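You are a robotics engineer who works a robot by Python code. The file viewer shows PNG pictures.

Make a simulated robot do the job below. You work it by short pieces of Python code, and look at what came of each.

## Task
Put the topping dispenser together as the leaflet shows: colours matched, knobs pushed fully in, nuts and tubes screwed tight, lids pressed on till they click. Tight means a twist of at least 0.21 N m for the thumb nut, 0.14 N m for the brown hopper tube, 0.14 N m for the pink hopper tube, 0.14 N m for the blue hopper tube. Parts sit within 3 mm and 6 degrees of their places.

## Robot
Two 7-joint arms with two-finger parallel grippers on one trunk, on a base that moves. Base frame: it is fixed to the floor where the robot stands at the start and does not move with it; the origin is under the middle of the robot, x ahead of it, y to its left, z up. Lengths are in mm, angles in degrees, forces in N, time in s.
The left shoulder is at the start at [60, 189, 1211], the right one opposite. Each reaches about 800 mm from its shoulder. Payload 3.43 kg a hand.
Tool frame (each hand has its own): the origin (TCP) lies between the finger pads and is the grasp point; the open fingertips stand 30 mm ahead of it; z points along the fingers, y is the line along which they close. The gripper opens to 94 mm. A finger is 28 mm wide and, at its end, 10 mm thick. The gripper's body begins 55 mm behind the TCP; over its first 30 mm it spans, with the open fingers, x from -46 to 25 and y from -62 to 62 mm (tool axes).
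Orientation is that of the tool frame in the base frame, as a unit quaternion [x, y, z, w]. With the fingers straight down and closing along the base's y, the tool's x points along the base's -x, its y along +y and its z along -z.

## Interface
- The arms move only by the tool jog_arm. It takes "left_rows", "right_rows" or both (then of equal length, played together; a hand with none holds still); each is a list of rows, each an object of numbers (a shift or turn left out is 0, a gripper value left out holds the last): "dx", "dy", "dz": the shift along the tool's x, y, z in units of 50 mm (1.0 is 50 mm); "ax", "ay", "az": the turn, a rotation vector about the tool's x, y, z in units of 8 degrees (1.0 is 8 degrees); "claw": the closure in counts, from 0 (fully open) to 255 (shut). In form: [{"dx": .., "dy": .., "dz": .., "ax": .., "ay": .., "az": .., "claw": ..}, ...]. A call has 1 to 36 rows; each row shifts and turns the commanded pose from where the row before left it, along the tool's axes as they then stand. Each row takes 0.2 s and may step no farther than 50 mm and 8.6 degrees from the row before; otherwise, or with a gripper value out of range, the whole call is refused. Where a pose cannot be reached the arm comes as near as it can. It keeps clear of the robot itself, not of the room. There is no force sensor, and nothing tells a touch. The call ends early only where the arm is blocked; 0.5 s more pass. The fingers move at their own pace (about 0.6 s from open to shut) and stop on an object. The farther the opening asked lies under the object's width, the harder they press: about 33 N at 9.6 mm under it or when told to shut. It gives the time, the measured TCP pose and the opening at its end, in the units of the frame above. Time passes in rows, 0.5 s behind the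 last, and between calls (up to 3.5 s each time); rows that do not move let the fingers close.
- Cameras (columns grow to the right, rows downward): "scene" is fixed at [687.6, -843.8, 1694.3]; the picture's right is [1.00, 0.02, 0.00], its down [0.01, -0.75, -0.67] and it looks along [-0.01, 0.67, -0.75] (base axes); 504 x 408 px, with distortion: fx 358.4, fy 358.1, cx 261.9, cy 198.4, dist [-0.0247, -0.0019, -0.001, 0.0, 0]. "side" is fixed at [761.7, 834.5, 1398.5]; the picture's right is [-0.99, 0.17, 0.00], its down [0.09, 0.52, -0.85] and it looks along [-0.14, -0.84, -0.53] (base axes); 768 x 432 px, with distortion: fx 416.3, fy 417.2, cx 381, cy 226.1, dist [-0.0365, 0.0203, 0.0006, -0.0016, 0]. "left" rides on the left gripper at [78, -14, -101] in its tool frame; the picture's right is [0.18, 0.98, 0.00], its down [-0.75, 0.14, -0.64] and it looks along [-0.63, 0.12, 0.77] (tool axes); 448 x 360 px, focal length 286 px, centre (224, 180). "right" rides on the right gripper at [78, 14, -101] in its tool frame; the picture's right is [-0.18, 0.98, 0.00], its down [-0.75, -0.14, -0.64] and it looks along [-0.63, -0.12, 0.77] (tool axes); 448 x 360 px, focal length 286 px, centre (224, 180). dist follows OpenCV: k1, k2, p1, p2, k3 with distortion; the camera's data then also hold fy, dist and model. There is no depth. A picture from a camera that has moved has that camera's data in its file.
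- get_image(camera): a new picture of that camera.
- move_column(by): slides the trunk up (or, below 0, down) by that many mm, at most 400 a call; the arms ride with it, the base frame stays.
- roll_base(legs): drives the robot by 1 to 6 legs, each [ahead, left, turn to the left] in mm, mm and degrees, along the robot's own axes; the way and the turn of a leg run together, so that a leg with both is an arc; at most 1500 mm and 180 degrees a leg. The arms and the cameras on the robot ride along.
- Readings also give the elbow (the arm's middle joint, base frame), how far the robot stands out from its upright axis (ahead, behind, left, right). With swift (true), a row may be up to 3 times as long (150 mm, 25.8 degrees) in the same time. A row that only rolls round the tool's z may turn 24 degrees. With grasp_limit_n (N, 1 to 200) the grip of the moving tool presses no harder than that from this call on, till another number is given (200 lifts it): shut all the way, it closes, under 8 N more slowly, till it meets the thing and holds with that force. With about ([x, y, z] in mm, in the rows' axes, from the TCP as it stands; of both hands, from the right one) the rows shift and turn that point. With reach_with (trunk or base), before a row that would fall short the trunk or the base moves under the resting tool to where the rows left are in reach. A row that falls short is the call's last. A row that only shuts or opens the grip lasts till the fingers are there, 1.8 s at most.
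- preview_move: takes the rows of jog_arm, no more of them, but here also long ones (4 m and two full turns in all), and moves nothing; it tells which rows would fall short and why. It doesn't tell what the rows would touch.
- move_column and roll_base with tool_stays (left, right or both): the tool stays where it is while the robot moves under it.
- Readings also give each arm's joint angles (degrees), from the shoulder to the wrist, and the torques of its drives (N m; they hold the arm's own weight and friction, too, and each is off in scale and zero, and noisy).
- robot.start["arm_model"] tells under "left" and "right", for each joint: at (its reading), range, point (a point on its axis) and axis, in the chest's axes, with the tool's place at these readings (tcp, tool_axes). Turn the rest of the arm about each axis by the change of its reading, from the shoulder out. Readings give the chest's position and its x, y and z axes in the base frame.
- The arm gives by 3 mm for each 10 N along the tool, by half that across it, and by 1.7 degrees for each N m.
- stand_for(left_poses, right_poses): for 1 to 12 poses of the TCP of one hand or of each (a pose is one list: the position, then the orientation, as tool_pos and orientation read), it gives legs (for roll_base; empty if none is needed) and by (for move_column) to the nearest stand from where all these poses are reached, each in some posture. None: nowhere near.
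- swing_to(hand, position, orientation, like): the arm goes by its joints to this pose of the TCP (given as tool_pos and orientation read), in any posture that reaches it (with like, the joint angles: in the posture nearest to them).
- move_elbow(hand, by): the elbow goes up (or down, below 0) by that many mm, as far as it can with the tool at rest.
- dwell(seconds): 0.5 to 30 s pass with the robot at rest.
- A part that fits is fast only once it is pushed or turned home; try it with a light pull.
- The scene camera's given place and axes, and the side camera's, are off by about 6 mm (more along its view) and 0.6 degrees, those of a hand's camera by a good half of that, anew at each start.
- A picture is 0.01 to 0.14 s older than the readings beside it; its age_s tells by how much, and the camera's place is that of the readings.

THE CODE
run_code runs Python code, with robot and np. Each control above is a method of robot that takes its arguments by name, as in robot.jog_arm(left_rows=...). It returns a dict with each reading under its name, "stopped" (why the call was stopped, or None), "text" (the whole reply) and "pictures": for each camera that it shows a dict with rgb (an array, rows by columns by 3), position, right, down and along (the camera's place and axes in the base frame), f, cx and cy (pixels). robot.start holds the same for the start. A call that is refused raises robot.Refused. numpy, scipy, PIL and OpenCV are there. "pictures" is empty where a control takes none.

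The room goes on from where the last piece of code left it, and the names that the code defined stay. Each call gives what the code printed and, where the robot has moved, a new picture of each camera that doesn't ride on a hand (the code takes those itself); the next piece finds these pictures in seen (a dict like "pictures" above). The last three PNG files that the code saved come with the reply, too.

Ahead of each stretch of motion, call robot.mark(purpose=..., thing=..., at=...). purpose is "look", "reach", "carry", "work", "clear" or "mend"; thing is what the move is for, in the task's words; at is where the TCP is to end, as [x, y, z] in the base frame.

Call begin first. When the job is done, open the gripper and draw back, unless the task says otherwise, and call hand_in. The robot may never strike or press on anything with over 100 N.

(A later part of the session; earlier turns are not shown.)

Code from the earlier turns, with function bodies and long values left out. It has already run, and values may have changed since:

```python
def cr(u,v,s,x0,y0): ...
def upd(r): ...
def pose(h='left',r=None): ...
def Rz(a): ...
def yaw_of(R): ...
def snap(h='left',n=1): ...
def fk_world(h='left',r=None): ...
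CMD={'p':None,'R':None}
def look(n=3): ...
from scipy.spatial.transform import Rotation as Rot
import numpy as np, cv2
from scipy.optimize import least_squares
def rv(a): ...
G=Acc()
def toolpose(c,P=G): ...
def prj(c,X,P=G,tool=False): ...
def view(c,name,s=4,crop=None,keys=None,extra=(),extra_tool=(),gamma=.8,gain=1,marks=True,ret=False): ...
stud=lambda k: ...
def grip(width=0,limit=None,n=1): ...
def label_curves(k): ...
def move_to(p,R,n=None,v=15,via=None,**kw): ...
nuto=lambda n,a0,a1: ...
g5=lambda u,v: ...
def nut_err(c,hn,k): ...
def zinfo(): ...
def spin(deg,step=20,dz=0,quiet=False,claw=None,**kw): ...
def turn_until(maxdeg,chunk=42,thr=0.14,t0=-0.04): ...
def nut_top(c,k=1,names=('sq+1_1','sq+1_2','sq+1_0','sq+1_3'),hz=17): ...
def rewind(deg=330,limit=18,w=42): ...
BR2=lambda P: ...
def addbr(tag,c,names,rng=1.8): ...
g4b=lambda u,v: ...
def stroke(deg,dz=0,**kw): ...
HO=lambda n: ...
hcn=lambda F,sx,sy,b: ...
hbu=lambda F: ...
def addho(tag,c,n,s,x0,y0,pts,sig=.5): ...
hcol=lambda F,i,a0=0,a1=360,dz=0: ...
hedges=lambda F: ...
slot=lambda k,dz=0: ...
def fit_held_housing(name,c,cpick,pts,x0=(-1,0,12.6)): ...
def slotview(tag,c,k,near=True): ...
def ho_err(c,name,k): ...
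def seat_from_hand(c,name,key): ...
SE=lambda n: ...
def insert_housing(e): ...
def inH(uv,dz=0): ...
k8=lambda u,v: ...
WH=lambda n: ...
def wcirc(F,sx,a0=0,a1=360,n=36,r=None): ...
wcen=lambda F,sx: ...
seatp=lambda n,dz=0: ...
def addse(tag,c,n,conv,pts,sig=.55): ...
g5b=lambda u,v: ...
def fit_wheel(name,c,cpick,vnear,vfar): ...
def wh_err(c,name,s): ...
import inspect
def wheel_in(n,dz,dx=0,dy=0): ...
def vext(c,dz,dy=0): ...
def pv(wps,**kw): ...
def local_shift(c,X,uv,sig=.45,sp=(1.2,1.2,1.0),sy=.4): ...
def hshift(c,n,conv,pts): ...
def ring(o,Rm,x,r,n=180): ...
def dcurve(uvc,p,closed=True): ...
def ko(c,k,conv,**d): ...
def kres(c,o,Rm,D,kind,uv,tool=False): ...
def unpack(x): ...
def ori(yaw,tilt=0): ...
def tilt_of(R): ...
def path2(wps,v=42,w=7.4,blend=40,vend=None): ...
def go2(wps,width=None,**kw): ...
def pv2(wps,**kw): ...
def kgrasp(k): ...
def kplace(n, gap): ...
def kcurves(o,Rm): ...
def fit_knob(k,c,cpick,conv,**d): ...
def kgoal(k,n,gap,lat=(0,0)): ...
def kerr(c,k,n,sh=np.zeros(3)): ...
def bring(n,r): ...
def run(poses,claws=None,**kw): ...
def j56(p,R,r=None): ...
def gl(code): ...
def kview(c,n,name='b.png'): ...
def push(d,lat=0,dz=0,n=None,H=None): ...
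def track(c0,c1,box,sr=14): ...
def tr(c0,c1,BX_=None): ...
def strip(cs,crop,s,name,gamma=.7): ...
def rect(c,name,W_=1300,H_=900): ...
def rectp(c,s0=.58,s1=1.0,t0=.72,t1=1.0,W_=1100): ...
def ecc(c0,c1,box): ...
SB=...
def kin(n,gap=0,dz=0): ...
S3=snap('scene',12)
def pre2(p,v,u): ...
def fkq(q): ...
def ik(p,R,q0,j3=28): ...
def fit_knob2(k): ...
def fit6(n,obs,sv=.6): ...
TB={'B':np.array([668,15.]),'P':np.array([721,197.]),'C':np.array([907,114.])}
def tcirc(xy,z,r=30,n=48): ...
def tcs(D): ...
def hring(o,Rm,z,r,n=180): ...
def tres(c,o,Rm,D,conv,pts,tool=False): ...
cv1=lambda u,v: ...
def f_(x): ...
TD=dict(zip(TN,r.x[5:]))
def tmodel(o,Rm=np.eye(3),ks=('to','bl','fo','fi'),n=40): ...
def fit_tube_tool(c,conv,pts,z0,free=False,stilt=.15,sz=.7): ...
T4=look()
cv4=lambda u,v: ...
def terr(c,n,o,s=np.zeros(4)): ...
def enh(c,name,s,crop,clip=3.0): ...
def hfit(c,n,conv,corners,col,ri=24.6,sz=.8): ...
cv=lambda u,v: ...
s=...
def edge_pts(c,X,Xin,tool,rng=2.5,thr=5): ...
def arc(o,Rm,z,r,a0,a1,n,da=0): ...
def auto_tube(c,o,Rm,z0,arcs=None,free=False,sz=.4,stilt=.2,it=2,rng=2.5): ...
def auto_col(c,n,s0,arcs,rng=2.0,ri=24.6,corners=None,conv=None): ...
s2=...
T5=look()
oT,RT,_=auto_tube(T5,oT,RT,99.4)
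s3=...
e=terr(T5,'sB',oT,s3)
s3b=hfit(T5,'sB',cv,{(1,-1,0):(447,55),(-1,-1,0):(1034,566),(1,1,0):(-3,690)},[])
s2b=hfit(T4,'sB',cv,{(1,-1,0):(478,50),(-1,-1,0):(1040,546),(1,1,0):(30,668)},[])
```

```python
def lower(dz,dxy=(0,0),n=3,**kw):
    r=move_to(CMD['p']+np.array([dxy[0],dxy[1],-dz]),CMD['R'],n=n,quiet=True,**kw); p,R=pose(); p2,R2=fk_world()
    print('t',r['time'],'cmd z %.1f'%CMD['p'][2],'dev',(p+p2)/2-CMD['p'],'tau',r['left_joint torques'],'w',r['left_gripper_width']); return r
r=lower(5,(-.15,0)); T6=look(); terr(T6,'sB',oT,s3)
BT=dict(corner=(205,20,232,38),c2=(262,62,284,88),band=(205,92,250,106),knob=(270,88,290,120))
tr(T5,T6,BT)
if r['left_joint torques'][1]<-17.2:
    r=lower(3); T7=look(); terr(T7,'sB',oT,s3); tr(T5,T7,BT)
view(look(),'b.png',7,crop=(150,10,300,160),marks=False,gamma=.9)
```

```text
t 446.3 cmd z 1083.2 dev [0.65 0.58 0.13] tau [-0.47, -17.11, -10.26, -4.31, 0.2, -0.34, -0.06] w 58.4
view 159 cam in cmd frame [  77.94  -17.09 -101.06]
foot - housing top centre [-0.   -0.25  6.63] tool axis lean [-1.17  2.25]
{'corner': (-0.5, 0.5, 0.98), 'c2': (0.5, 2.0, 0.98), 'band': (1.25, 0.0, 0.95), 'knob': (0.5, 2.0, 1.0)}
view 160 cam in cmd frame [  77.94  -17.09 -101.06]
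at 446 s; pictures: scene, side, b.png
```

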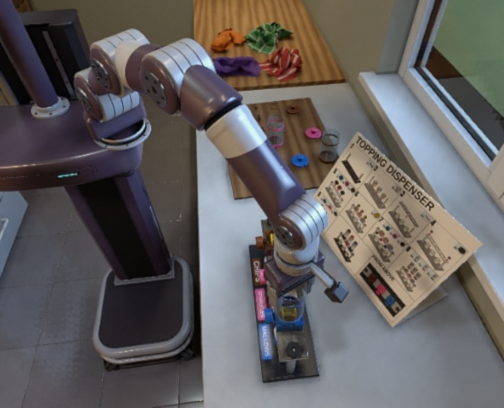

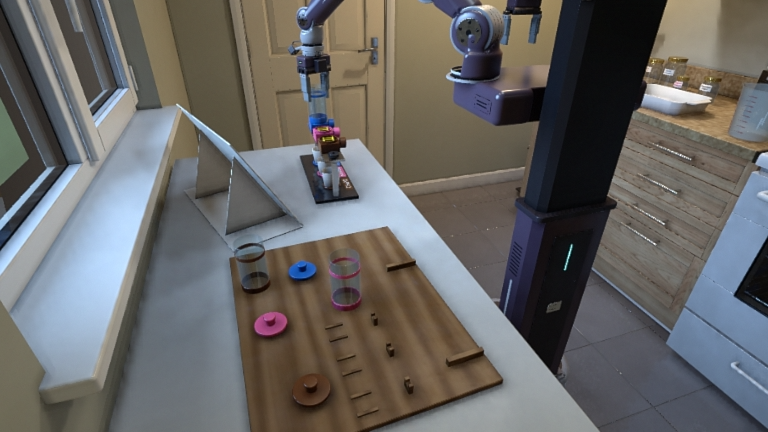

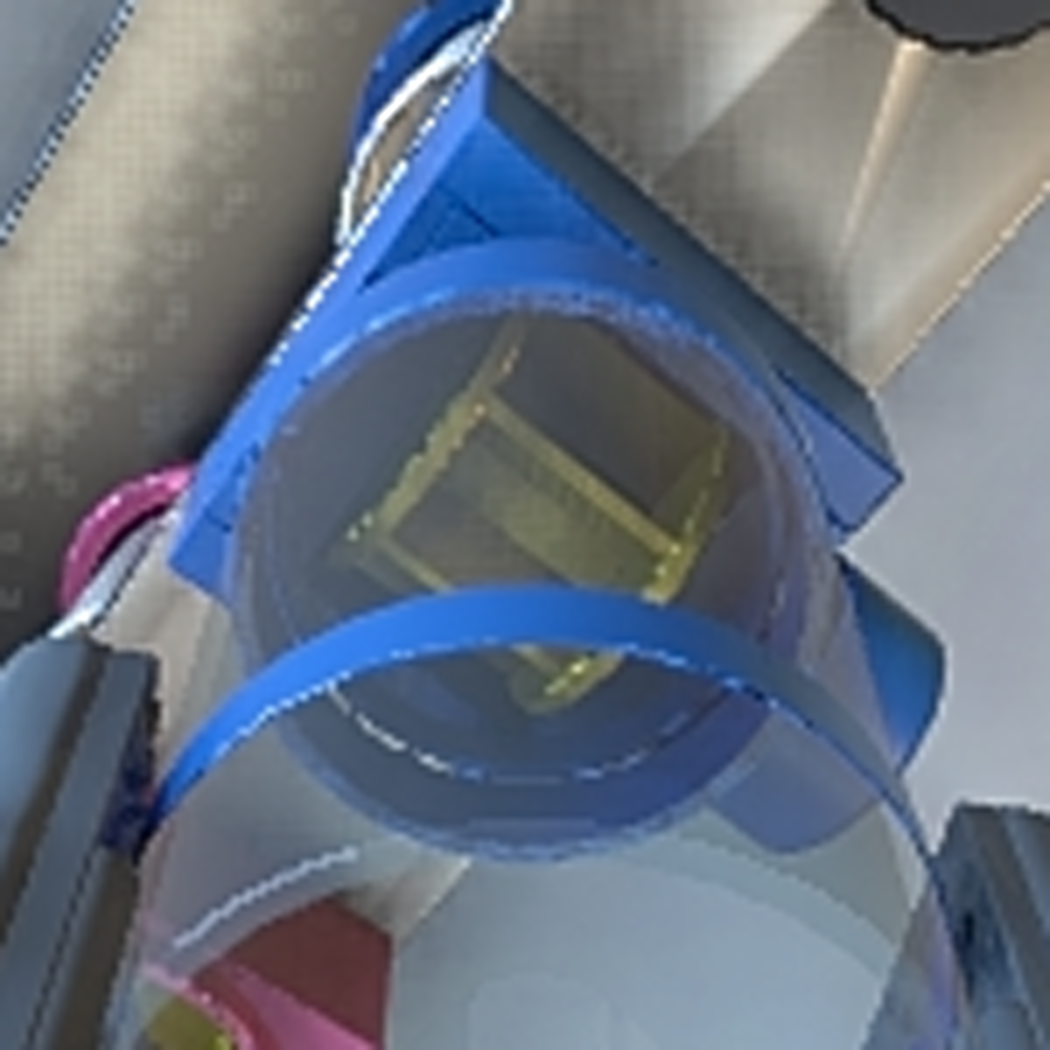

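```python
robot.mark(purpose='work',thing='screw the blue hopper tube tight',at=[float(CMD['p'][0]),float(CMD['p'][1]),1077.5])
def turn(deg,dz=0,step=21,**kw):
    rows=[]; rest=deg
    if dz: a=min(8,deg); rows.append(dict(az=a/8,dz=dz/50)); rest-=a
    n=int(np.ceil(rest/step-1e-9)); rows+=[dict(az=rest/n/8) for i in range(n)]
    r=upd(robot.jog_arm(left_rows=rows,**kw))
    CMD['R']=CMD['R']@rv([0,0,deg]); CMD['yaw']-=deg; CMD['p']=CMD['p']+CMD['R'][:,2]*dz
    p,R=pose(); p2,R2=fk_world(); lag=(Rot.from_matrix(R@CMD['R'].T).as_rotvec(degrees=True)[2]+Rot.from_matrix(R2@CMD['R'].T).as_rotvec(degrees=True)[2])/2
    print('t',r['time'],'yaw %.1f'%CMD['yaw'],'lag %.2f'%lag,'z %.1f'%((p[2]+p2[2])/2),'dev',(p+p2)/2-CMD['p'],'j7',r['left_joint angles'][6],'tau',r['left_joint torques'],'w',r['left_gripper_width'])
    if r.get('stopped') or 'out of reach' in r['text']: raise RuntimeError(r['text'])
    return r['left_joint torques'][6]
t7=turn(92,.6); T8=look(); terr(T8,'sB',oT,s3)
view(T8,'b.png',7,crop=(150,10,300,160),marks=False,gamma=.9)
```

```text
t 448.0 yaw 31.0 lag -0.01 z 1081.3 dev [ 0.16  0.14 -1.3 ] j7 73.3 tau [0.29, -17.24, -10.49, -4.23, 0.02, -0.11, -0.08] w 58.4
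view 161 cam in cmd frame [ 76.87 -14.9  -99.96]
foot - housing top centre [-0.69 -1.23  4.64] tool axis lean [0.39 2.42]
at 448 s; pictures: scene, side, b.png
```

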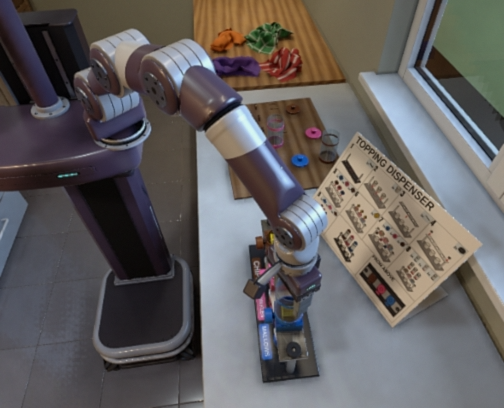

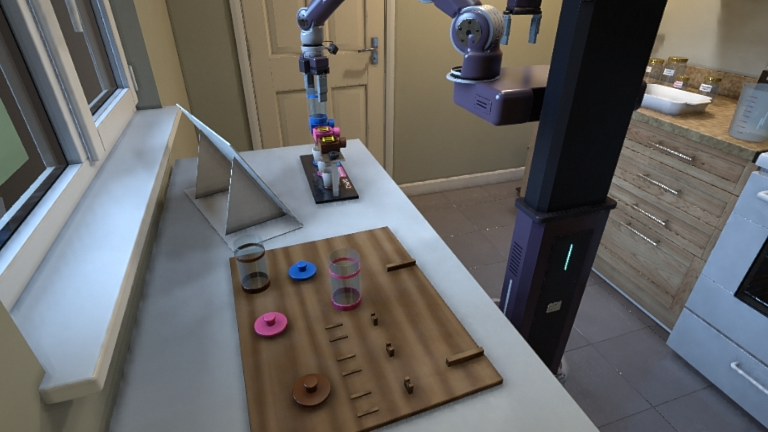

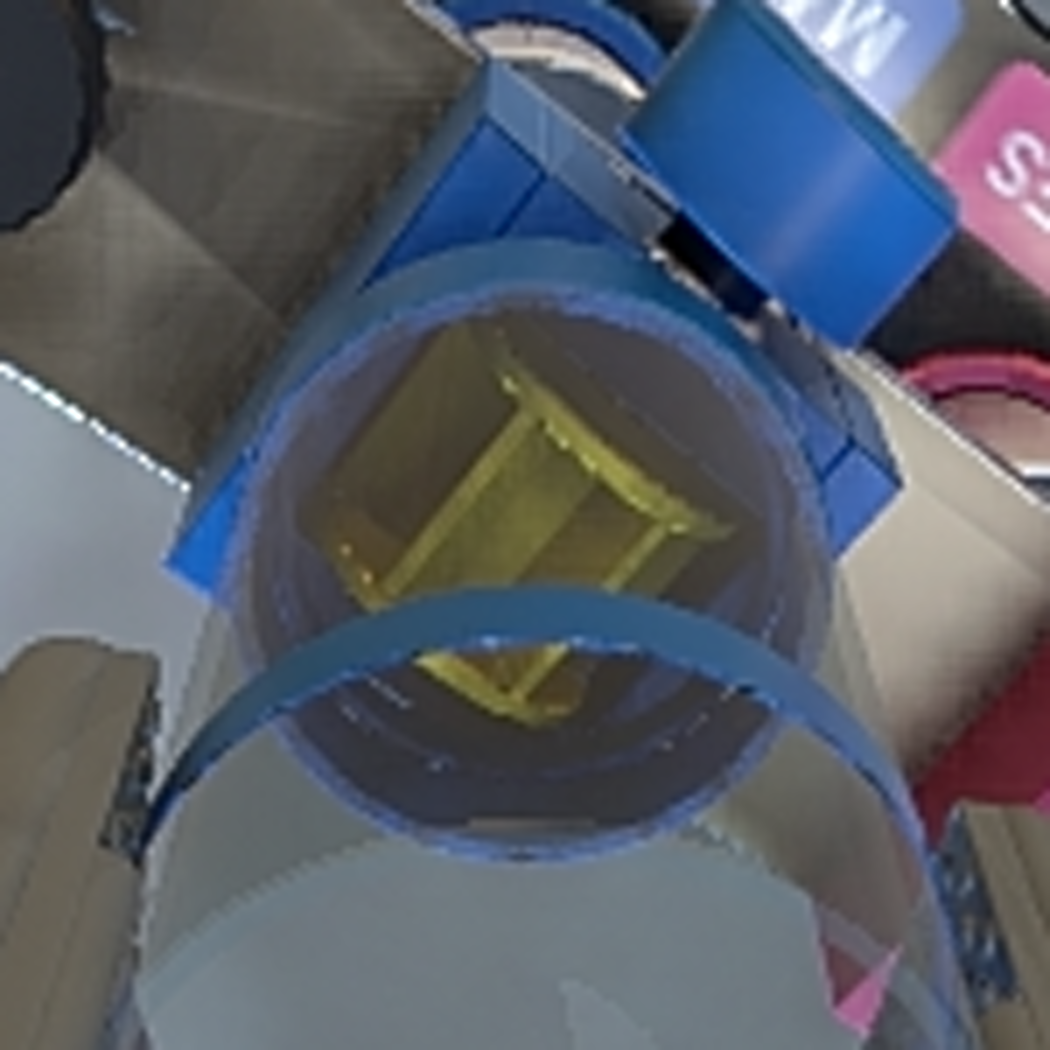

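```python
t7=turn(88,1.3); T9=look(); terr(T9,'sB',oT,s3)
if t7>-.15:
    t7=turn(90,1.0); T10=look(); terr(T10,'sB',oT,s3)
    view(T10,'b.png',7,crop=(150,10,300,160),marks=False,gamma=.9)
view(T9,'a.png',7,crop=(150,10,300,160),marks=False,gamma=.9)
```

```text
t 449.4 yaw -57.0 lag 0.39 z 1081.2 dev [ 0.14  0.07 -0.13] j7 -14.4 tau [0.24, -17.23, -10.06, -3.83, -0.06, -0.01, -0.1] w 58.4
view 162 cam in cmd frame [  77.76  -14.27 -100.36]
foot - housing top centre [-0.61 -1.63  4.21] tool axis lean [ 2.4  -0.97]
t 450.8 yaw -147.0 lag 0.23 z 1080.9 dev [1.2  0.24 0.53] j7 -104.8 tau [0.33, -17.86, -10.29, -4.07, -0.05, -0.15, 0.0] w 58.4
view 163 cam in cmd frame [  81.47  -13.67 -100.46]
foot - housing top centre [ 0.67 -1.06  3.66] tool axis lean [-2.73 -1.96]
at 451 s; pictures: scene, side, b.png, a.png
```

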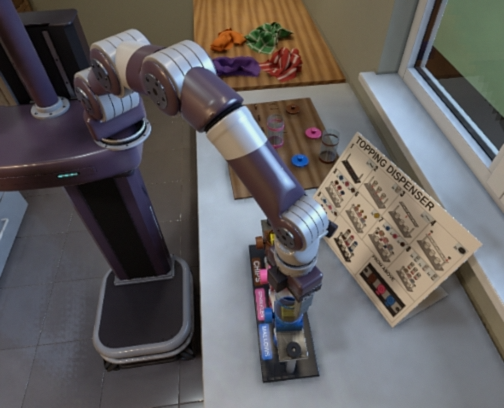

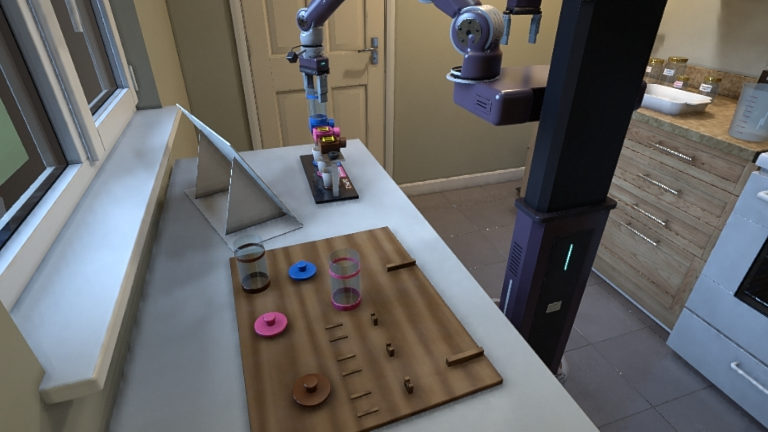

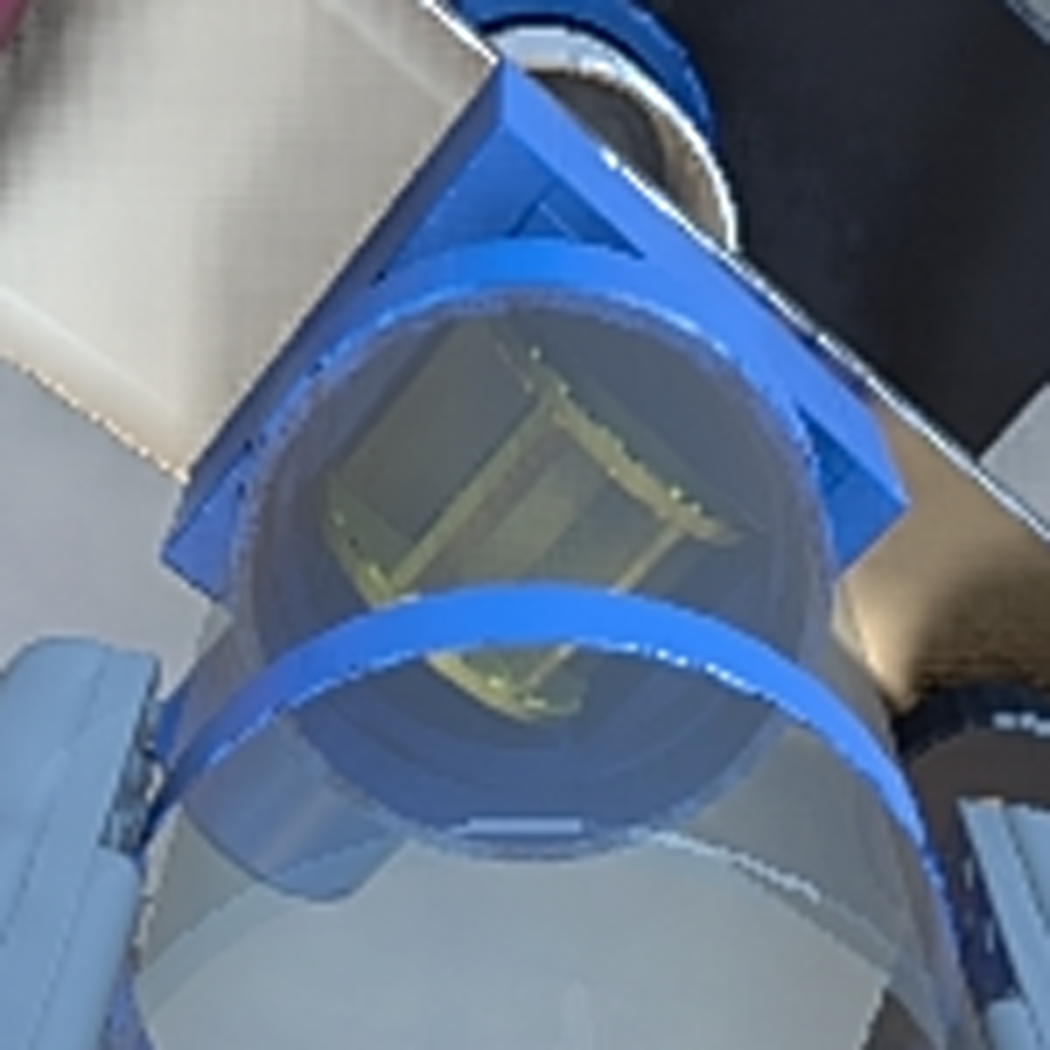

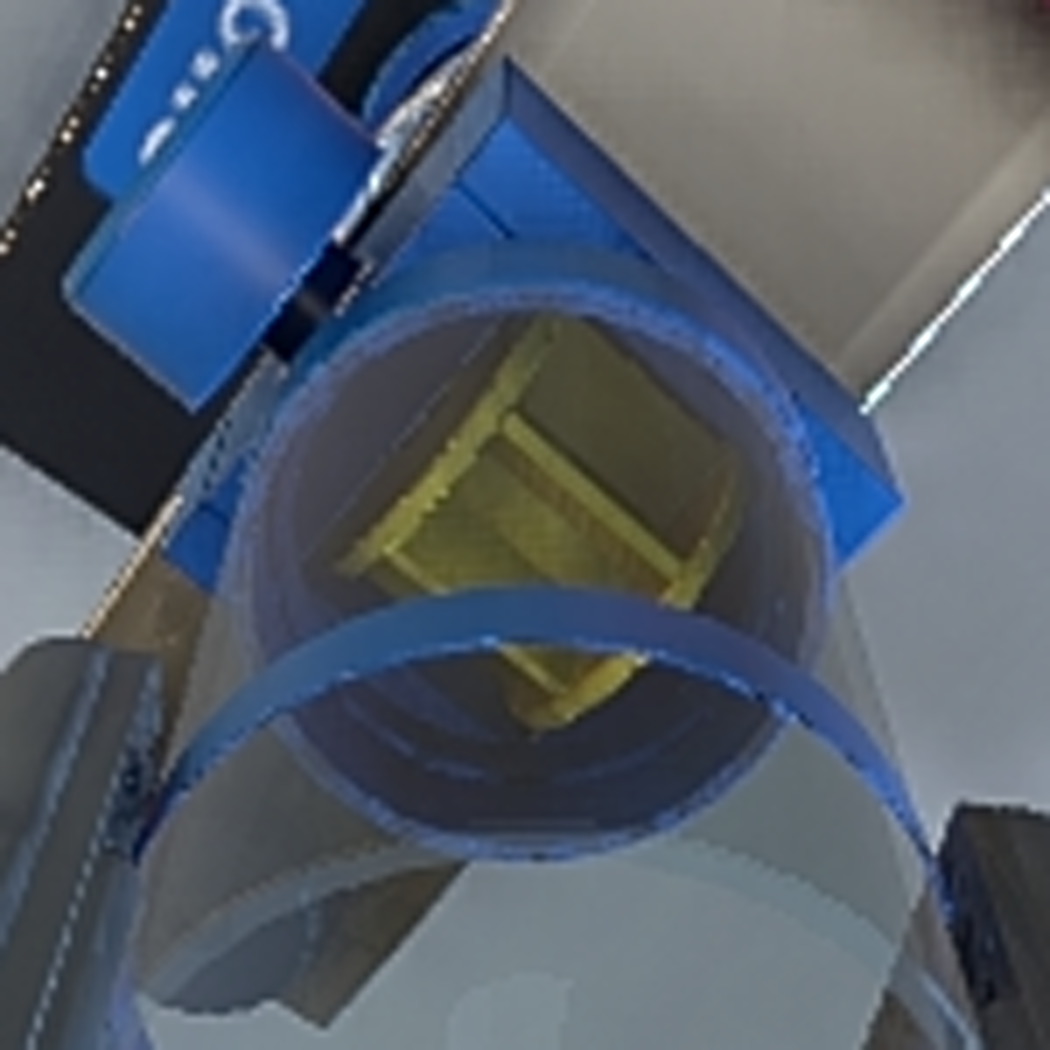

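```python
cv7=lambda u,v:cr(u,v,7,150,10)
for c,pts in ((T6,{(1,-1,0):(485,110),(-1,-1,0):(903,477),(1,1,0):(168,562)}),(T8,{(-1,-1,0):(487,120),(-1,1,0):(903,487),(1,-1,0):(165,565)}),(T9,{(-1,1,0):(507,115),(1,1,0):(907,500),(-1,-1,0):(160,550)}),(T10,{(1,1,0):(502,123),(1,-1,0):(908,507),(-1,1,0):(160,555)})):
    s_=hfit(c,'sB',cv7,pts,[]); terr(c,'sB',oT,s_)
t7=turn(62,.3); T11=look(); terr(T11,'sB',oT,s3)
```

```text
housing shift [ 0.39  0.55  0.08 -1.45 24.6 ] rms 0.41095177585787274
foot - housing top centre [-0.08  0.14  5.85] tool axis lean [-1.17  2.25]
housing shift [-0.29 -0.15 -0.41 -3.77 24.6 ] rms 1.056368589569122
foot - housing top centre [-0.09 -0.14  4.35] tool axis lean [0.39 2.42]
housing shift [-0.39 -0.39 -0.08 -3.85 24.6 ] rms 1.0753857105805393
foot - housing top centre [ 0.1  -0.3   3.58] tool axis lean [ 2.4  -0.97]
housing shift [ 0.9  -0.32 -0.12 -3.76 24.6 ] rms 1.0785901891551606
foot - housing top centre [0.09 0.2  3.07] tool axis lean [-2.73 -1.96]
t 452.2 yaw -209.0 lag -0.08 z 1079.9 dev [ 0.36  0.24 -0.18] j7 -167.0 tau [0.27, -17.78, -10.31, -4.05, -0.07, -0.17, -0.09] w 58.4
view 164 cam in cmd frame [ 79.82 -15.82 -99.16]
foot - housing top centre [-0.4  -1.19  2.37] tool axis lean [-4.16 -1.04]
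at 452 s; pictures: scene, side
```

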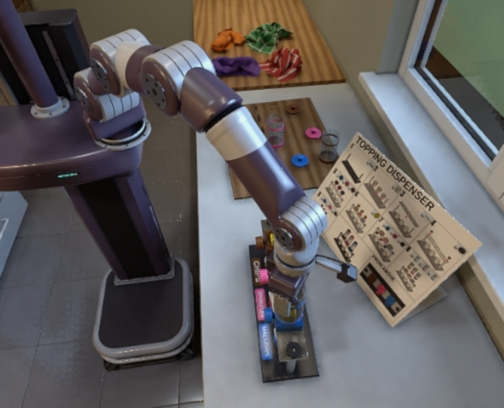

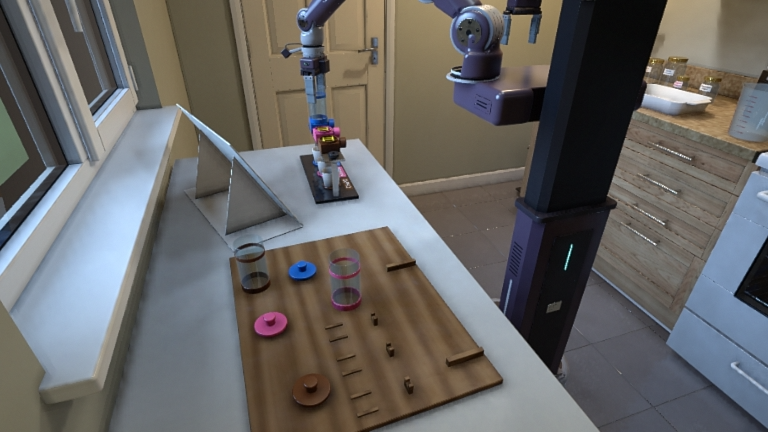

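```python
rewind(330,18,71)
T12=look(); terr(T12,'sB',oT,s3)
t7=turn(134,.9)
for i in range(4):
    if t7<-.16: break
    t7=turn(42,.25)
T13=look(); terr(T13,'sB',oT,s3)
view(T13,'b.png',7,crop=(150,10,300,160),marks=False,gamma=.9)
```

```text
t 457.0 cmd [ 735.72 -530.14 1080.04] 121.00 | read-cmd [ 1.08 -0.66 -1.64] fk-cmd [ 0.73  0.75 -2.33] rot [0.16 0.04 0.18] [0.14 0.06 0.22] w 58.3
    q [38.8, 49.9, 17.1, 60.2, -0.1, 52.9, 163.5] tau [0.66, -17.24, -10.82, -4.48, 0.03, -0.04, -0.1] chest [158.0, -153.6, 1286.4]
view 165 cam in cmd frame [ 78.03 -15.97 -98.76]
foot - housing top centre [-0.25 -0.96  1.4 ] tool axis lean [-1.4   2.68]
t 458.8 yaw -13.0 lag 0.05 z 1076.8 dev [ 1.17  0.08 -2.32] j7 29.0 tau [0.15, -18.63, -11.31, -4.52, -0.09, -0.01, -0.07] w 58.3
t 460.0 yaw -55.0 lag 0.26 z 1076.9 dev [ 0.75  0.1  -2.  ] j7 -12.5 tau [0.56, -18.84, -12.01, -5.24, -0.15, -0.2, -0.01] w 58.3
t 461.0 yaw -97.0 lag 0.93 z 1076.4 dev [ 0.46 -0.05 -2.24] j7 -53.7 tau [-0.27, -19.28, -11.34, -4.58, -0.48, -0.11, -0.53] w 58.3
view 166 cam in cmd frame [  78.32  -13.97 -100.46]
foot - housing top centre [-0.52 -0.75  0.25] tool axis lean [-1.59  3.78]
at 461 s; pictures: scene, side, b.png
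```

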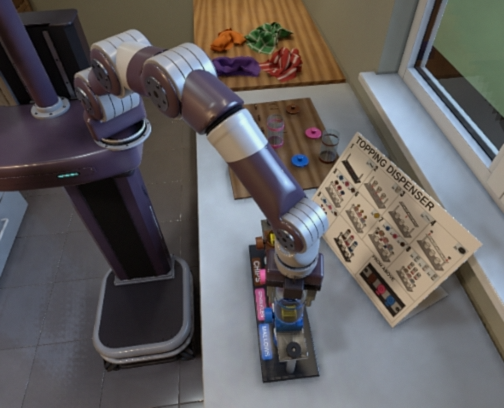

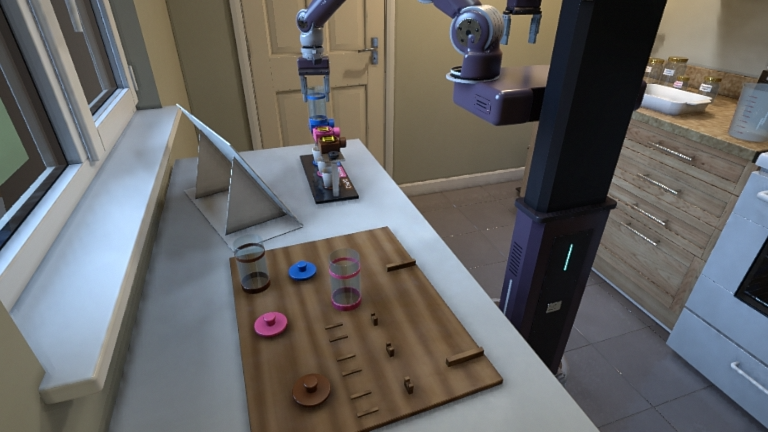

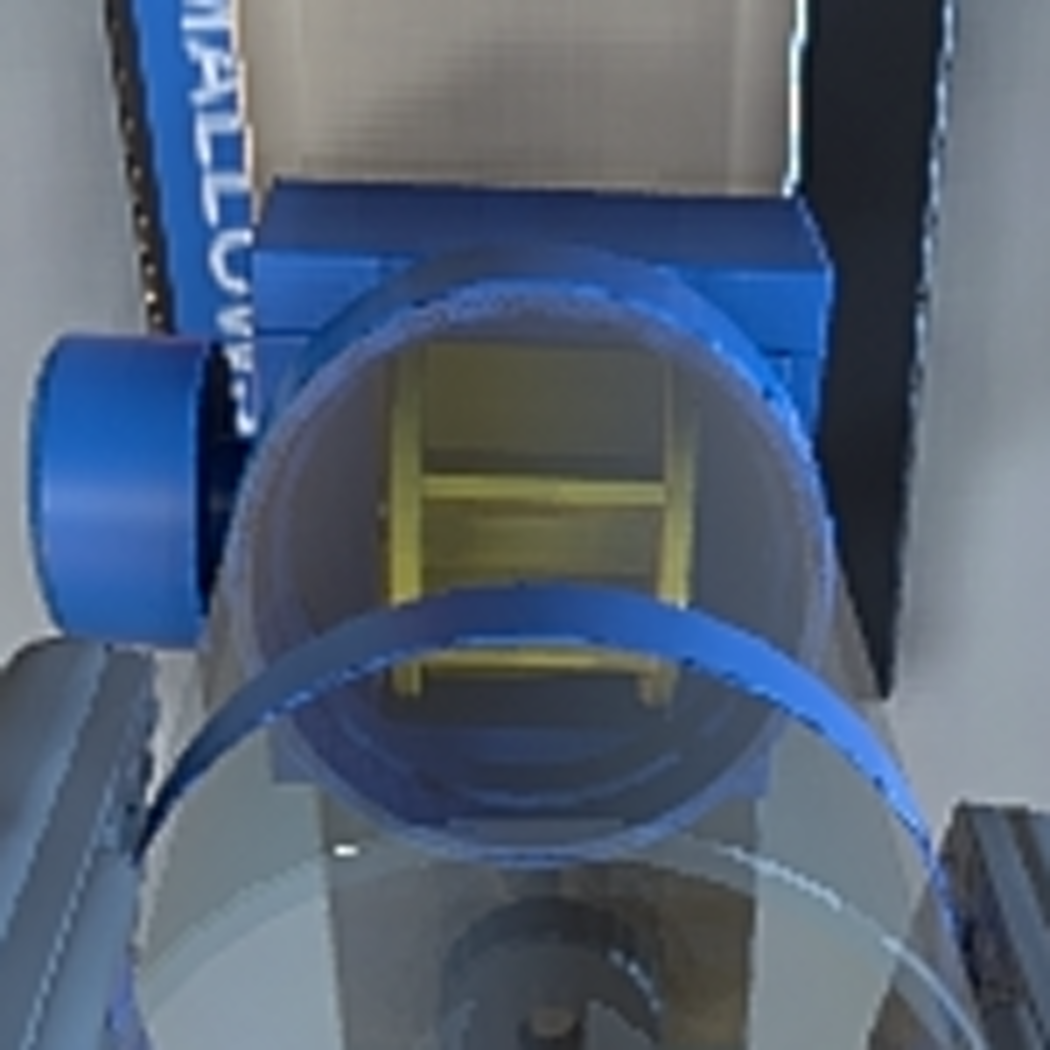

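```python
def hfit2(c,n,conv,corners):
    m=seatp(n)
    f_=lambda x:np.r_[np.ravel([(prj(c,np.array([(hcn(SE(n),*k)(G)-m)@Rz(x[3]).T+m+x[:3]]))[0]-conv(*uv))/.5 for k,uv in corners.items()]),x[:3]/[2,2,.8],x[3]/10]
    x=least_squares(f_,np.zeros(4)).x; pos=m+x[:3]; rel=Rz(-G['br2'][2])@np.r_[pos[:2]-G['br2'][:2],0]
    print(n,'shift',x,'in bridge axes',rel[:2],'yaw against bridge %.2f'%(G[n][2]+x[3]-G['br2'][2])); return x
hfit2(T13,'sB',cv7,{(-1,1,0):(252,250),(1,1,0):(832,266),(-1,-1,0):(272,783),(1,-1,0):(768,795),(-1,1,1):(276,178),(1,1,1):(805,196)})
S7=snap('scene',8); print({k:ecc(S3,S7,SB[k]) for k in('nut','plate','leaf')})
```

```text
sB shift [-0.12  0.24  0.47 -4.02] in bridge axes [  0.11 -94.62] yaw against bridge -3.64
{'nut': (-0.03, -0.18, 0.92), 'plate': (-0.62, -0.41, 0.764), 'leaf': (-0.1, -0.15, 0.95)}
at 461 s; pictures: none, as the robot has not moved
```

```python
strip([S3,S7],(235,300,335,395),6,'a.png',gamma=.9)
ex=[]
for k in(-1,0,1):
    try: ex+= [f_(G) if callable(f_) else f_ for f_ in label_curves(k)]
    except Exception as e_: print('lab',e_); break
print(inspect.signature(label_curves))
view(T13,'b.png',3,marks=False,extra=[np.array([stud(k)(G) if callable(stud(k)) else stud(k)]) for k in(-1,1)]+hedges(SE('sP')))
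```

```text
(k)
at 461 s; pictures: a.png, b.png
```

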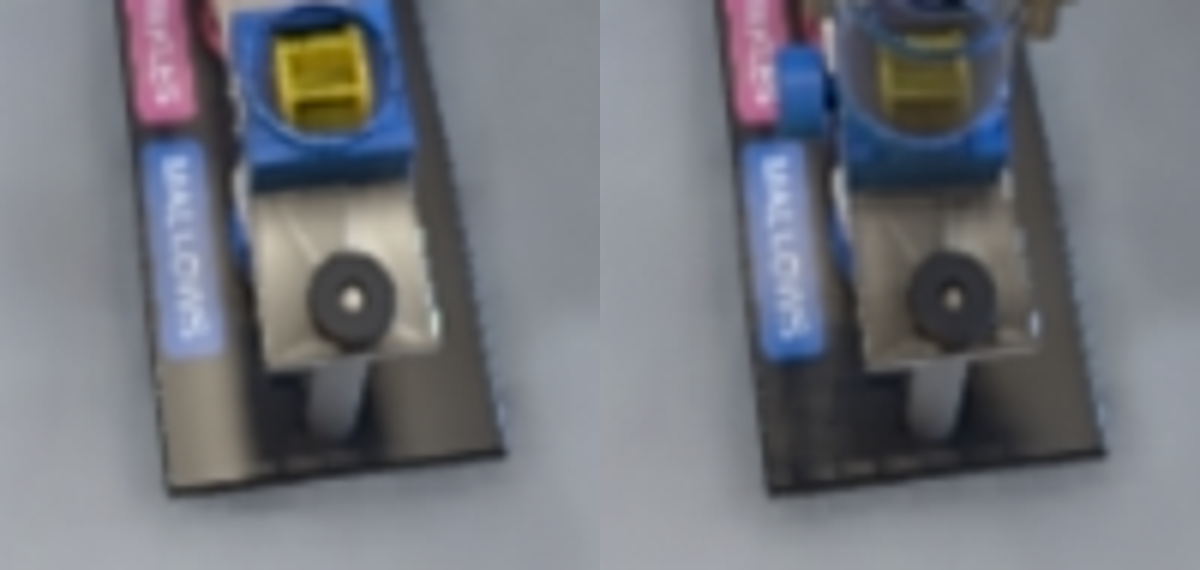

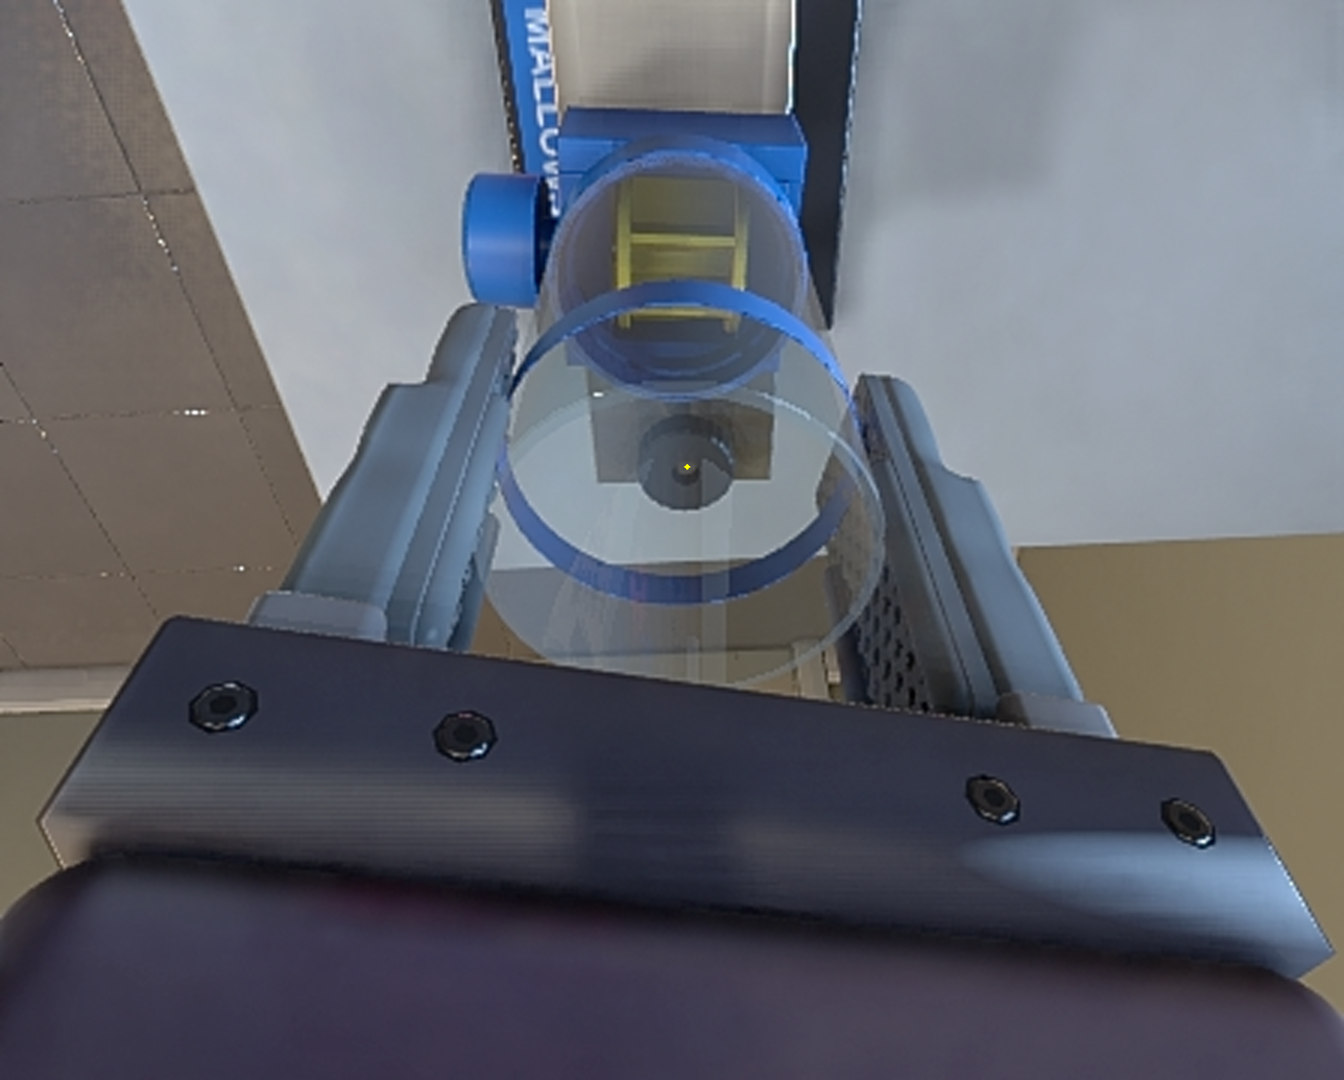

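```python
spin(-4.5); T14=look()
view(T14,'b.png',7,crop=(150,10,300,160),marks=False,gamma=.9)
```

```text
t 461.6 yaw -92.5 lag 0.28 z 1076.6 d [ 1.44 -0.   -2.06] j7 -49.9 tau [0.01, -18.36, -11.65, -4.95, 0.08, 0.05, -0.07] w 58.3
view 168 cam in cmd frame [ 77.77 -12.52 -98.56]
at 462 s; pictures: scene, side, b.png
```

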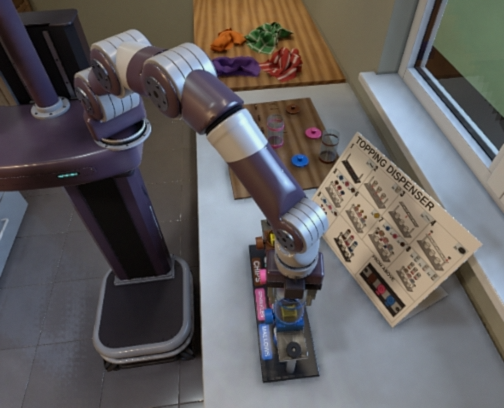

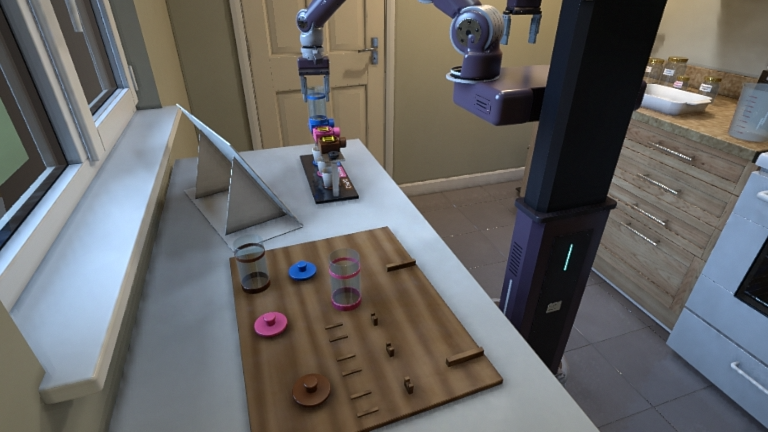

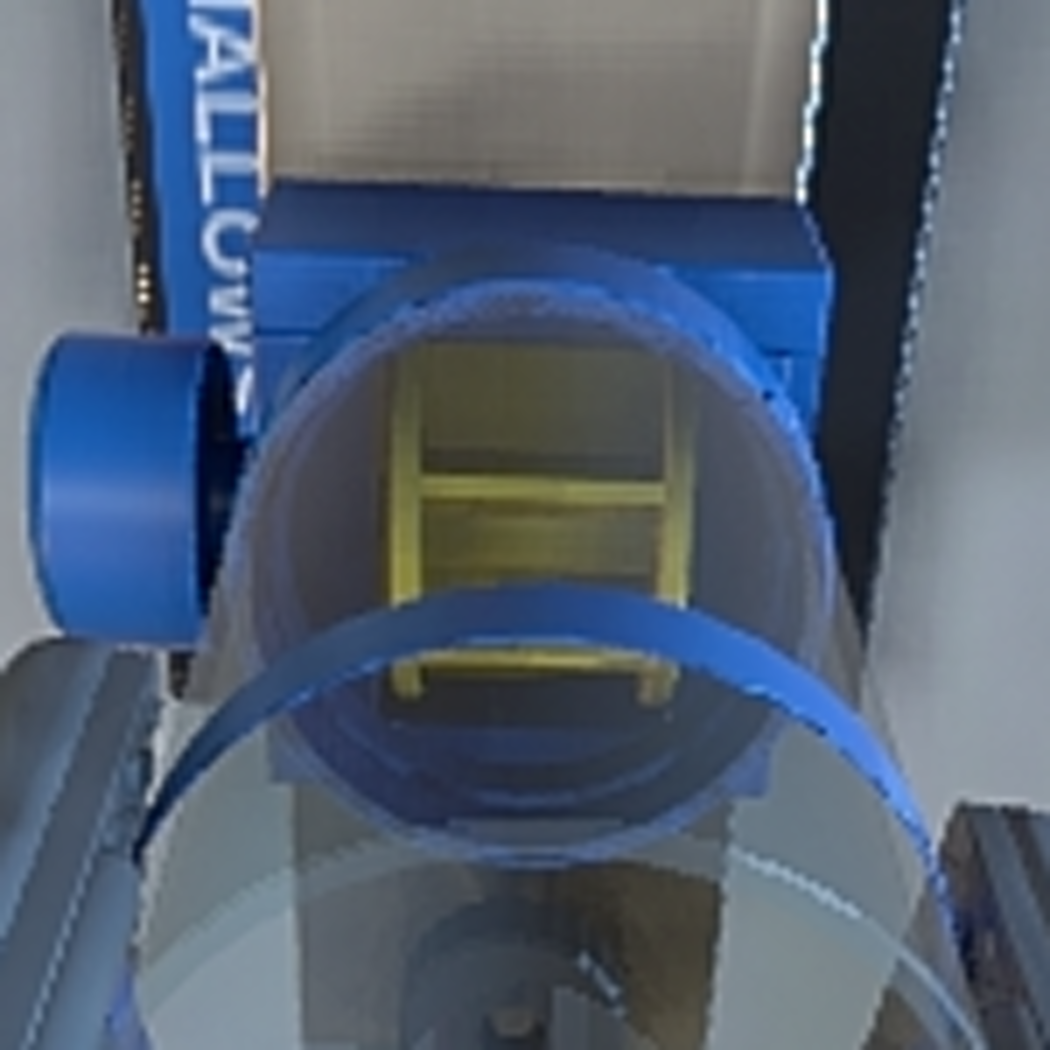

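```python
robot.mark(purpose='clear',thing='blue hopper tube',at=[738.,-470.,1095.])
grip(82)
T15=look()
robot.mark(purpose='reach',thing='pink hopper tube',at=[721.,197.,930.])
y0=CMD['yaw']; p0=CMD['p'].copy()
wp=[(p0+[2.8,64,14],y0,0),([725,-330,1090],y0+40,0),([745,0,1045],y0+165,0),([722,196,1020],131,0),([722,196,985],131,0)]
print(pv2(wp,blend=25))
go2(wp,blend=25,vend=10)
T20=look()
view(T20,'a.png',3,marks=False,extra=tmodel(np.r_[TB['P'],830.36]))
```

```text
t 462.1 cmd [ 735.72 -530.14 1078.64] -92.50 | read-cmd [ 0.08 -1.06 -0.34] fk-cmd [ 0.38  0.06 -0.79] rot [0.33 0.16 0.31] [0.2  0.13 0.23] w 81.7
    q [38.7, 50.0, 17.2, 59.8, -0.1, 53.2, -49.9] tau [0.1, -17.43, -11.04, -4.67, 0.06, 0.04, -0.06] chest [158.0, -153.3, 1286.4]
view 169 cam in cmd frame [  78.04  -13.13 -100.56]
(35, 'every row is in reach')
t 470.1 cmd [722. 196. 985.] 131.00 | read-cmd [0.1 0.4 0.1] fk-cmd [0.74 0.8  1.51] rot [-0.27  0.25 -0.03] [-0.19  0.12 -0.21] w 81.7
    q [126.6, 63.7, 17.3, 51.4, 0.0, 47.7, 85.2] tau [-0.11, -19.43, -10.6, -3.97, 0.05, -0.13, -0.02] chest [158.6, -150.8, 1288.2]
view 170 cam in cmd frame [  78.37  -17.6  -101.3 ]
at 470 s; pictures: scene, side, a.png
```

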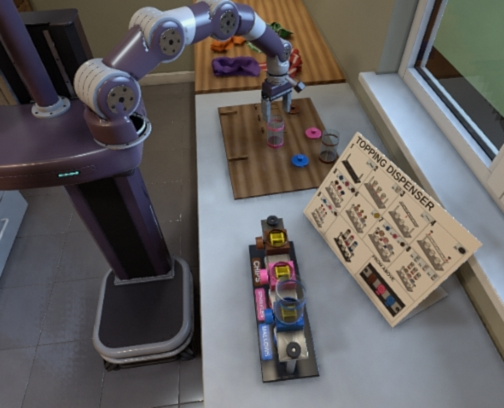

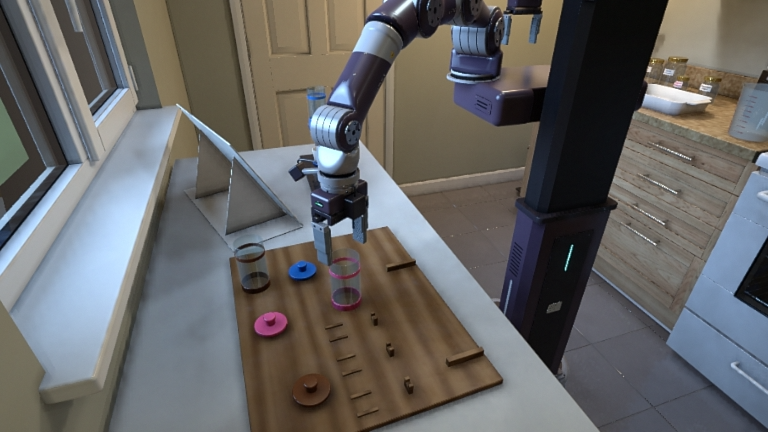

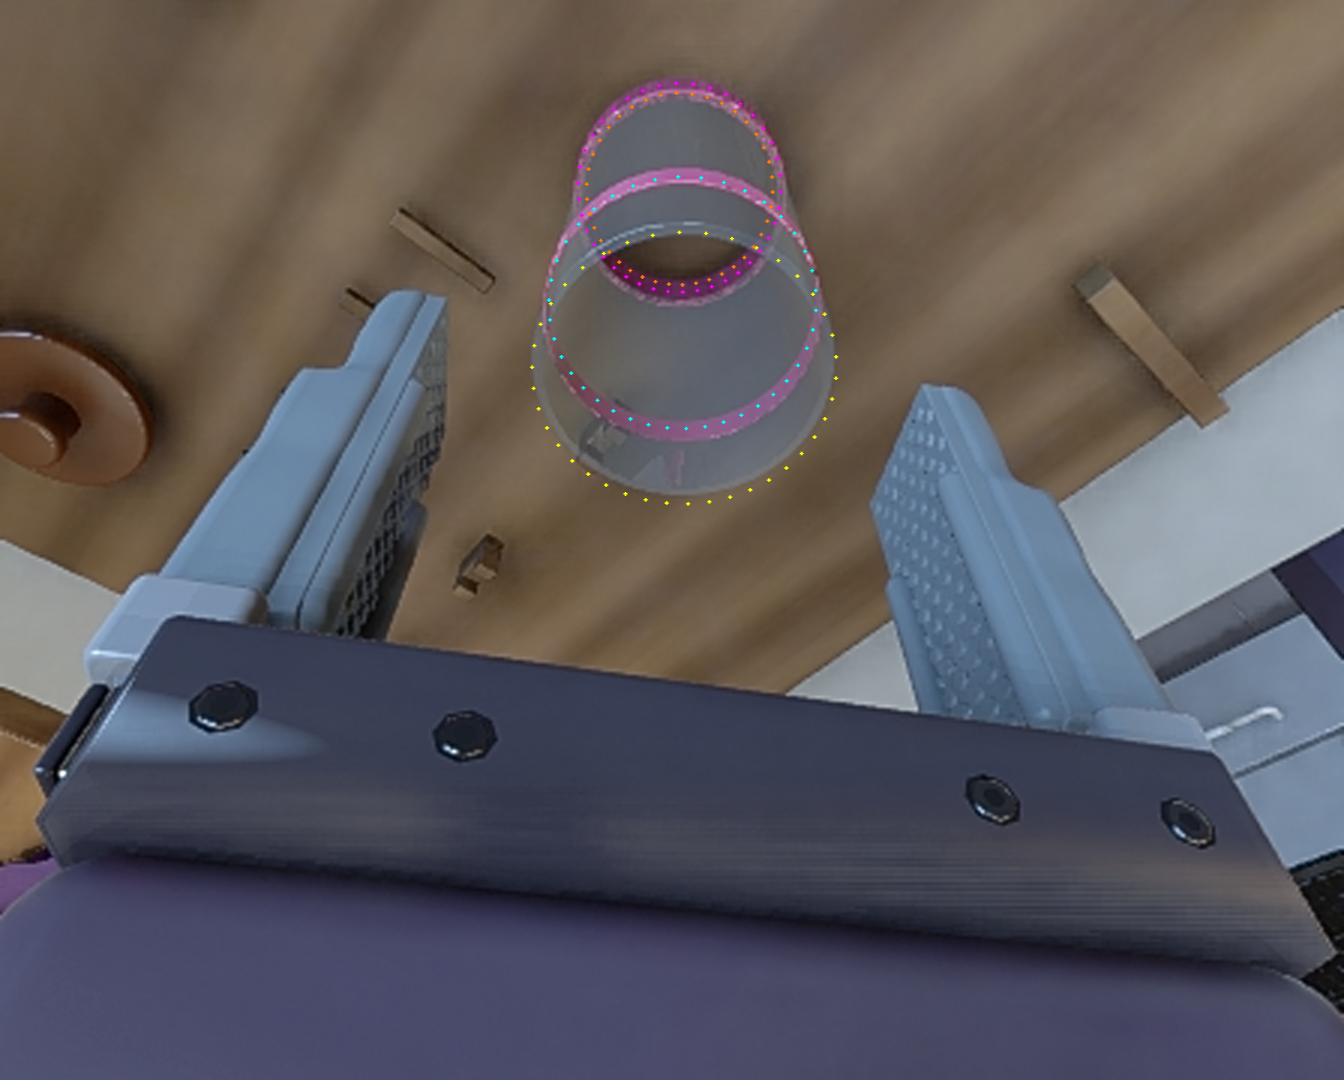

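```python
def auto_tube_w(c,xy,rngs=(3,2,1.5)):
    cs=tcs(TD); Rm=Rz(yaw_of(toolpose(c)[1])); x=np.r_[xy,830.36]
    A_=dict(bl=[(110,250),(-60,60)],bu=[(-60,60)],fo=[(120,240)],to=[(-100,100)])
    for rng in rngs:
        pts={k:[tuple(p) for a0,a1 in aa for p in edge_pts(c,arc(x,Rm,*cs[k],a0,a1,22),arc(x,Rm,*cs[k],a0,a1,22,1),False,rng,thr=3)] for k,aa in A_.items()}
        def f_(x):
            e_=tres(c,x,np.eye(3),TD,lambda u,v:(u,v),pts)/.3; return np.r_[np.sign(e_)*np.sqrt(np.log1p(e_**2))*.5,(x[2]-830.36)/.7]
        x=least_squares(f_,x).x
    e_=tres(c,x,np.eye(3),TD,lambda u,v:(u,v),pts); print('tube',x,'n',len(e_),'median px',np.median(np.abs(e_)).round(2)); return x
xP=auto_tube_w(T20,TB['P']-2.2*Rz(131)[:2,0])
view(T20,'a.png',7,crop=(160,18,290,175),marks=False,extra=tmodel(xP,ks=('to','bl','fo')))
```

```text
tube [722.09 196.25 829.26] n 105 median px 0.16
at 470 s; pictures: a.png
```

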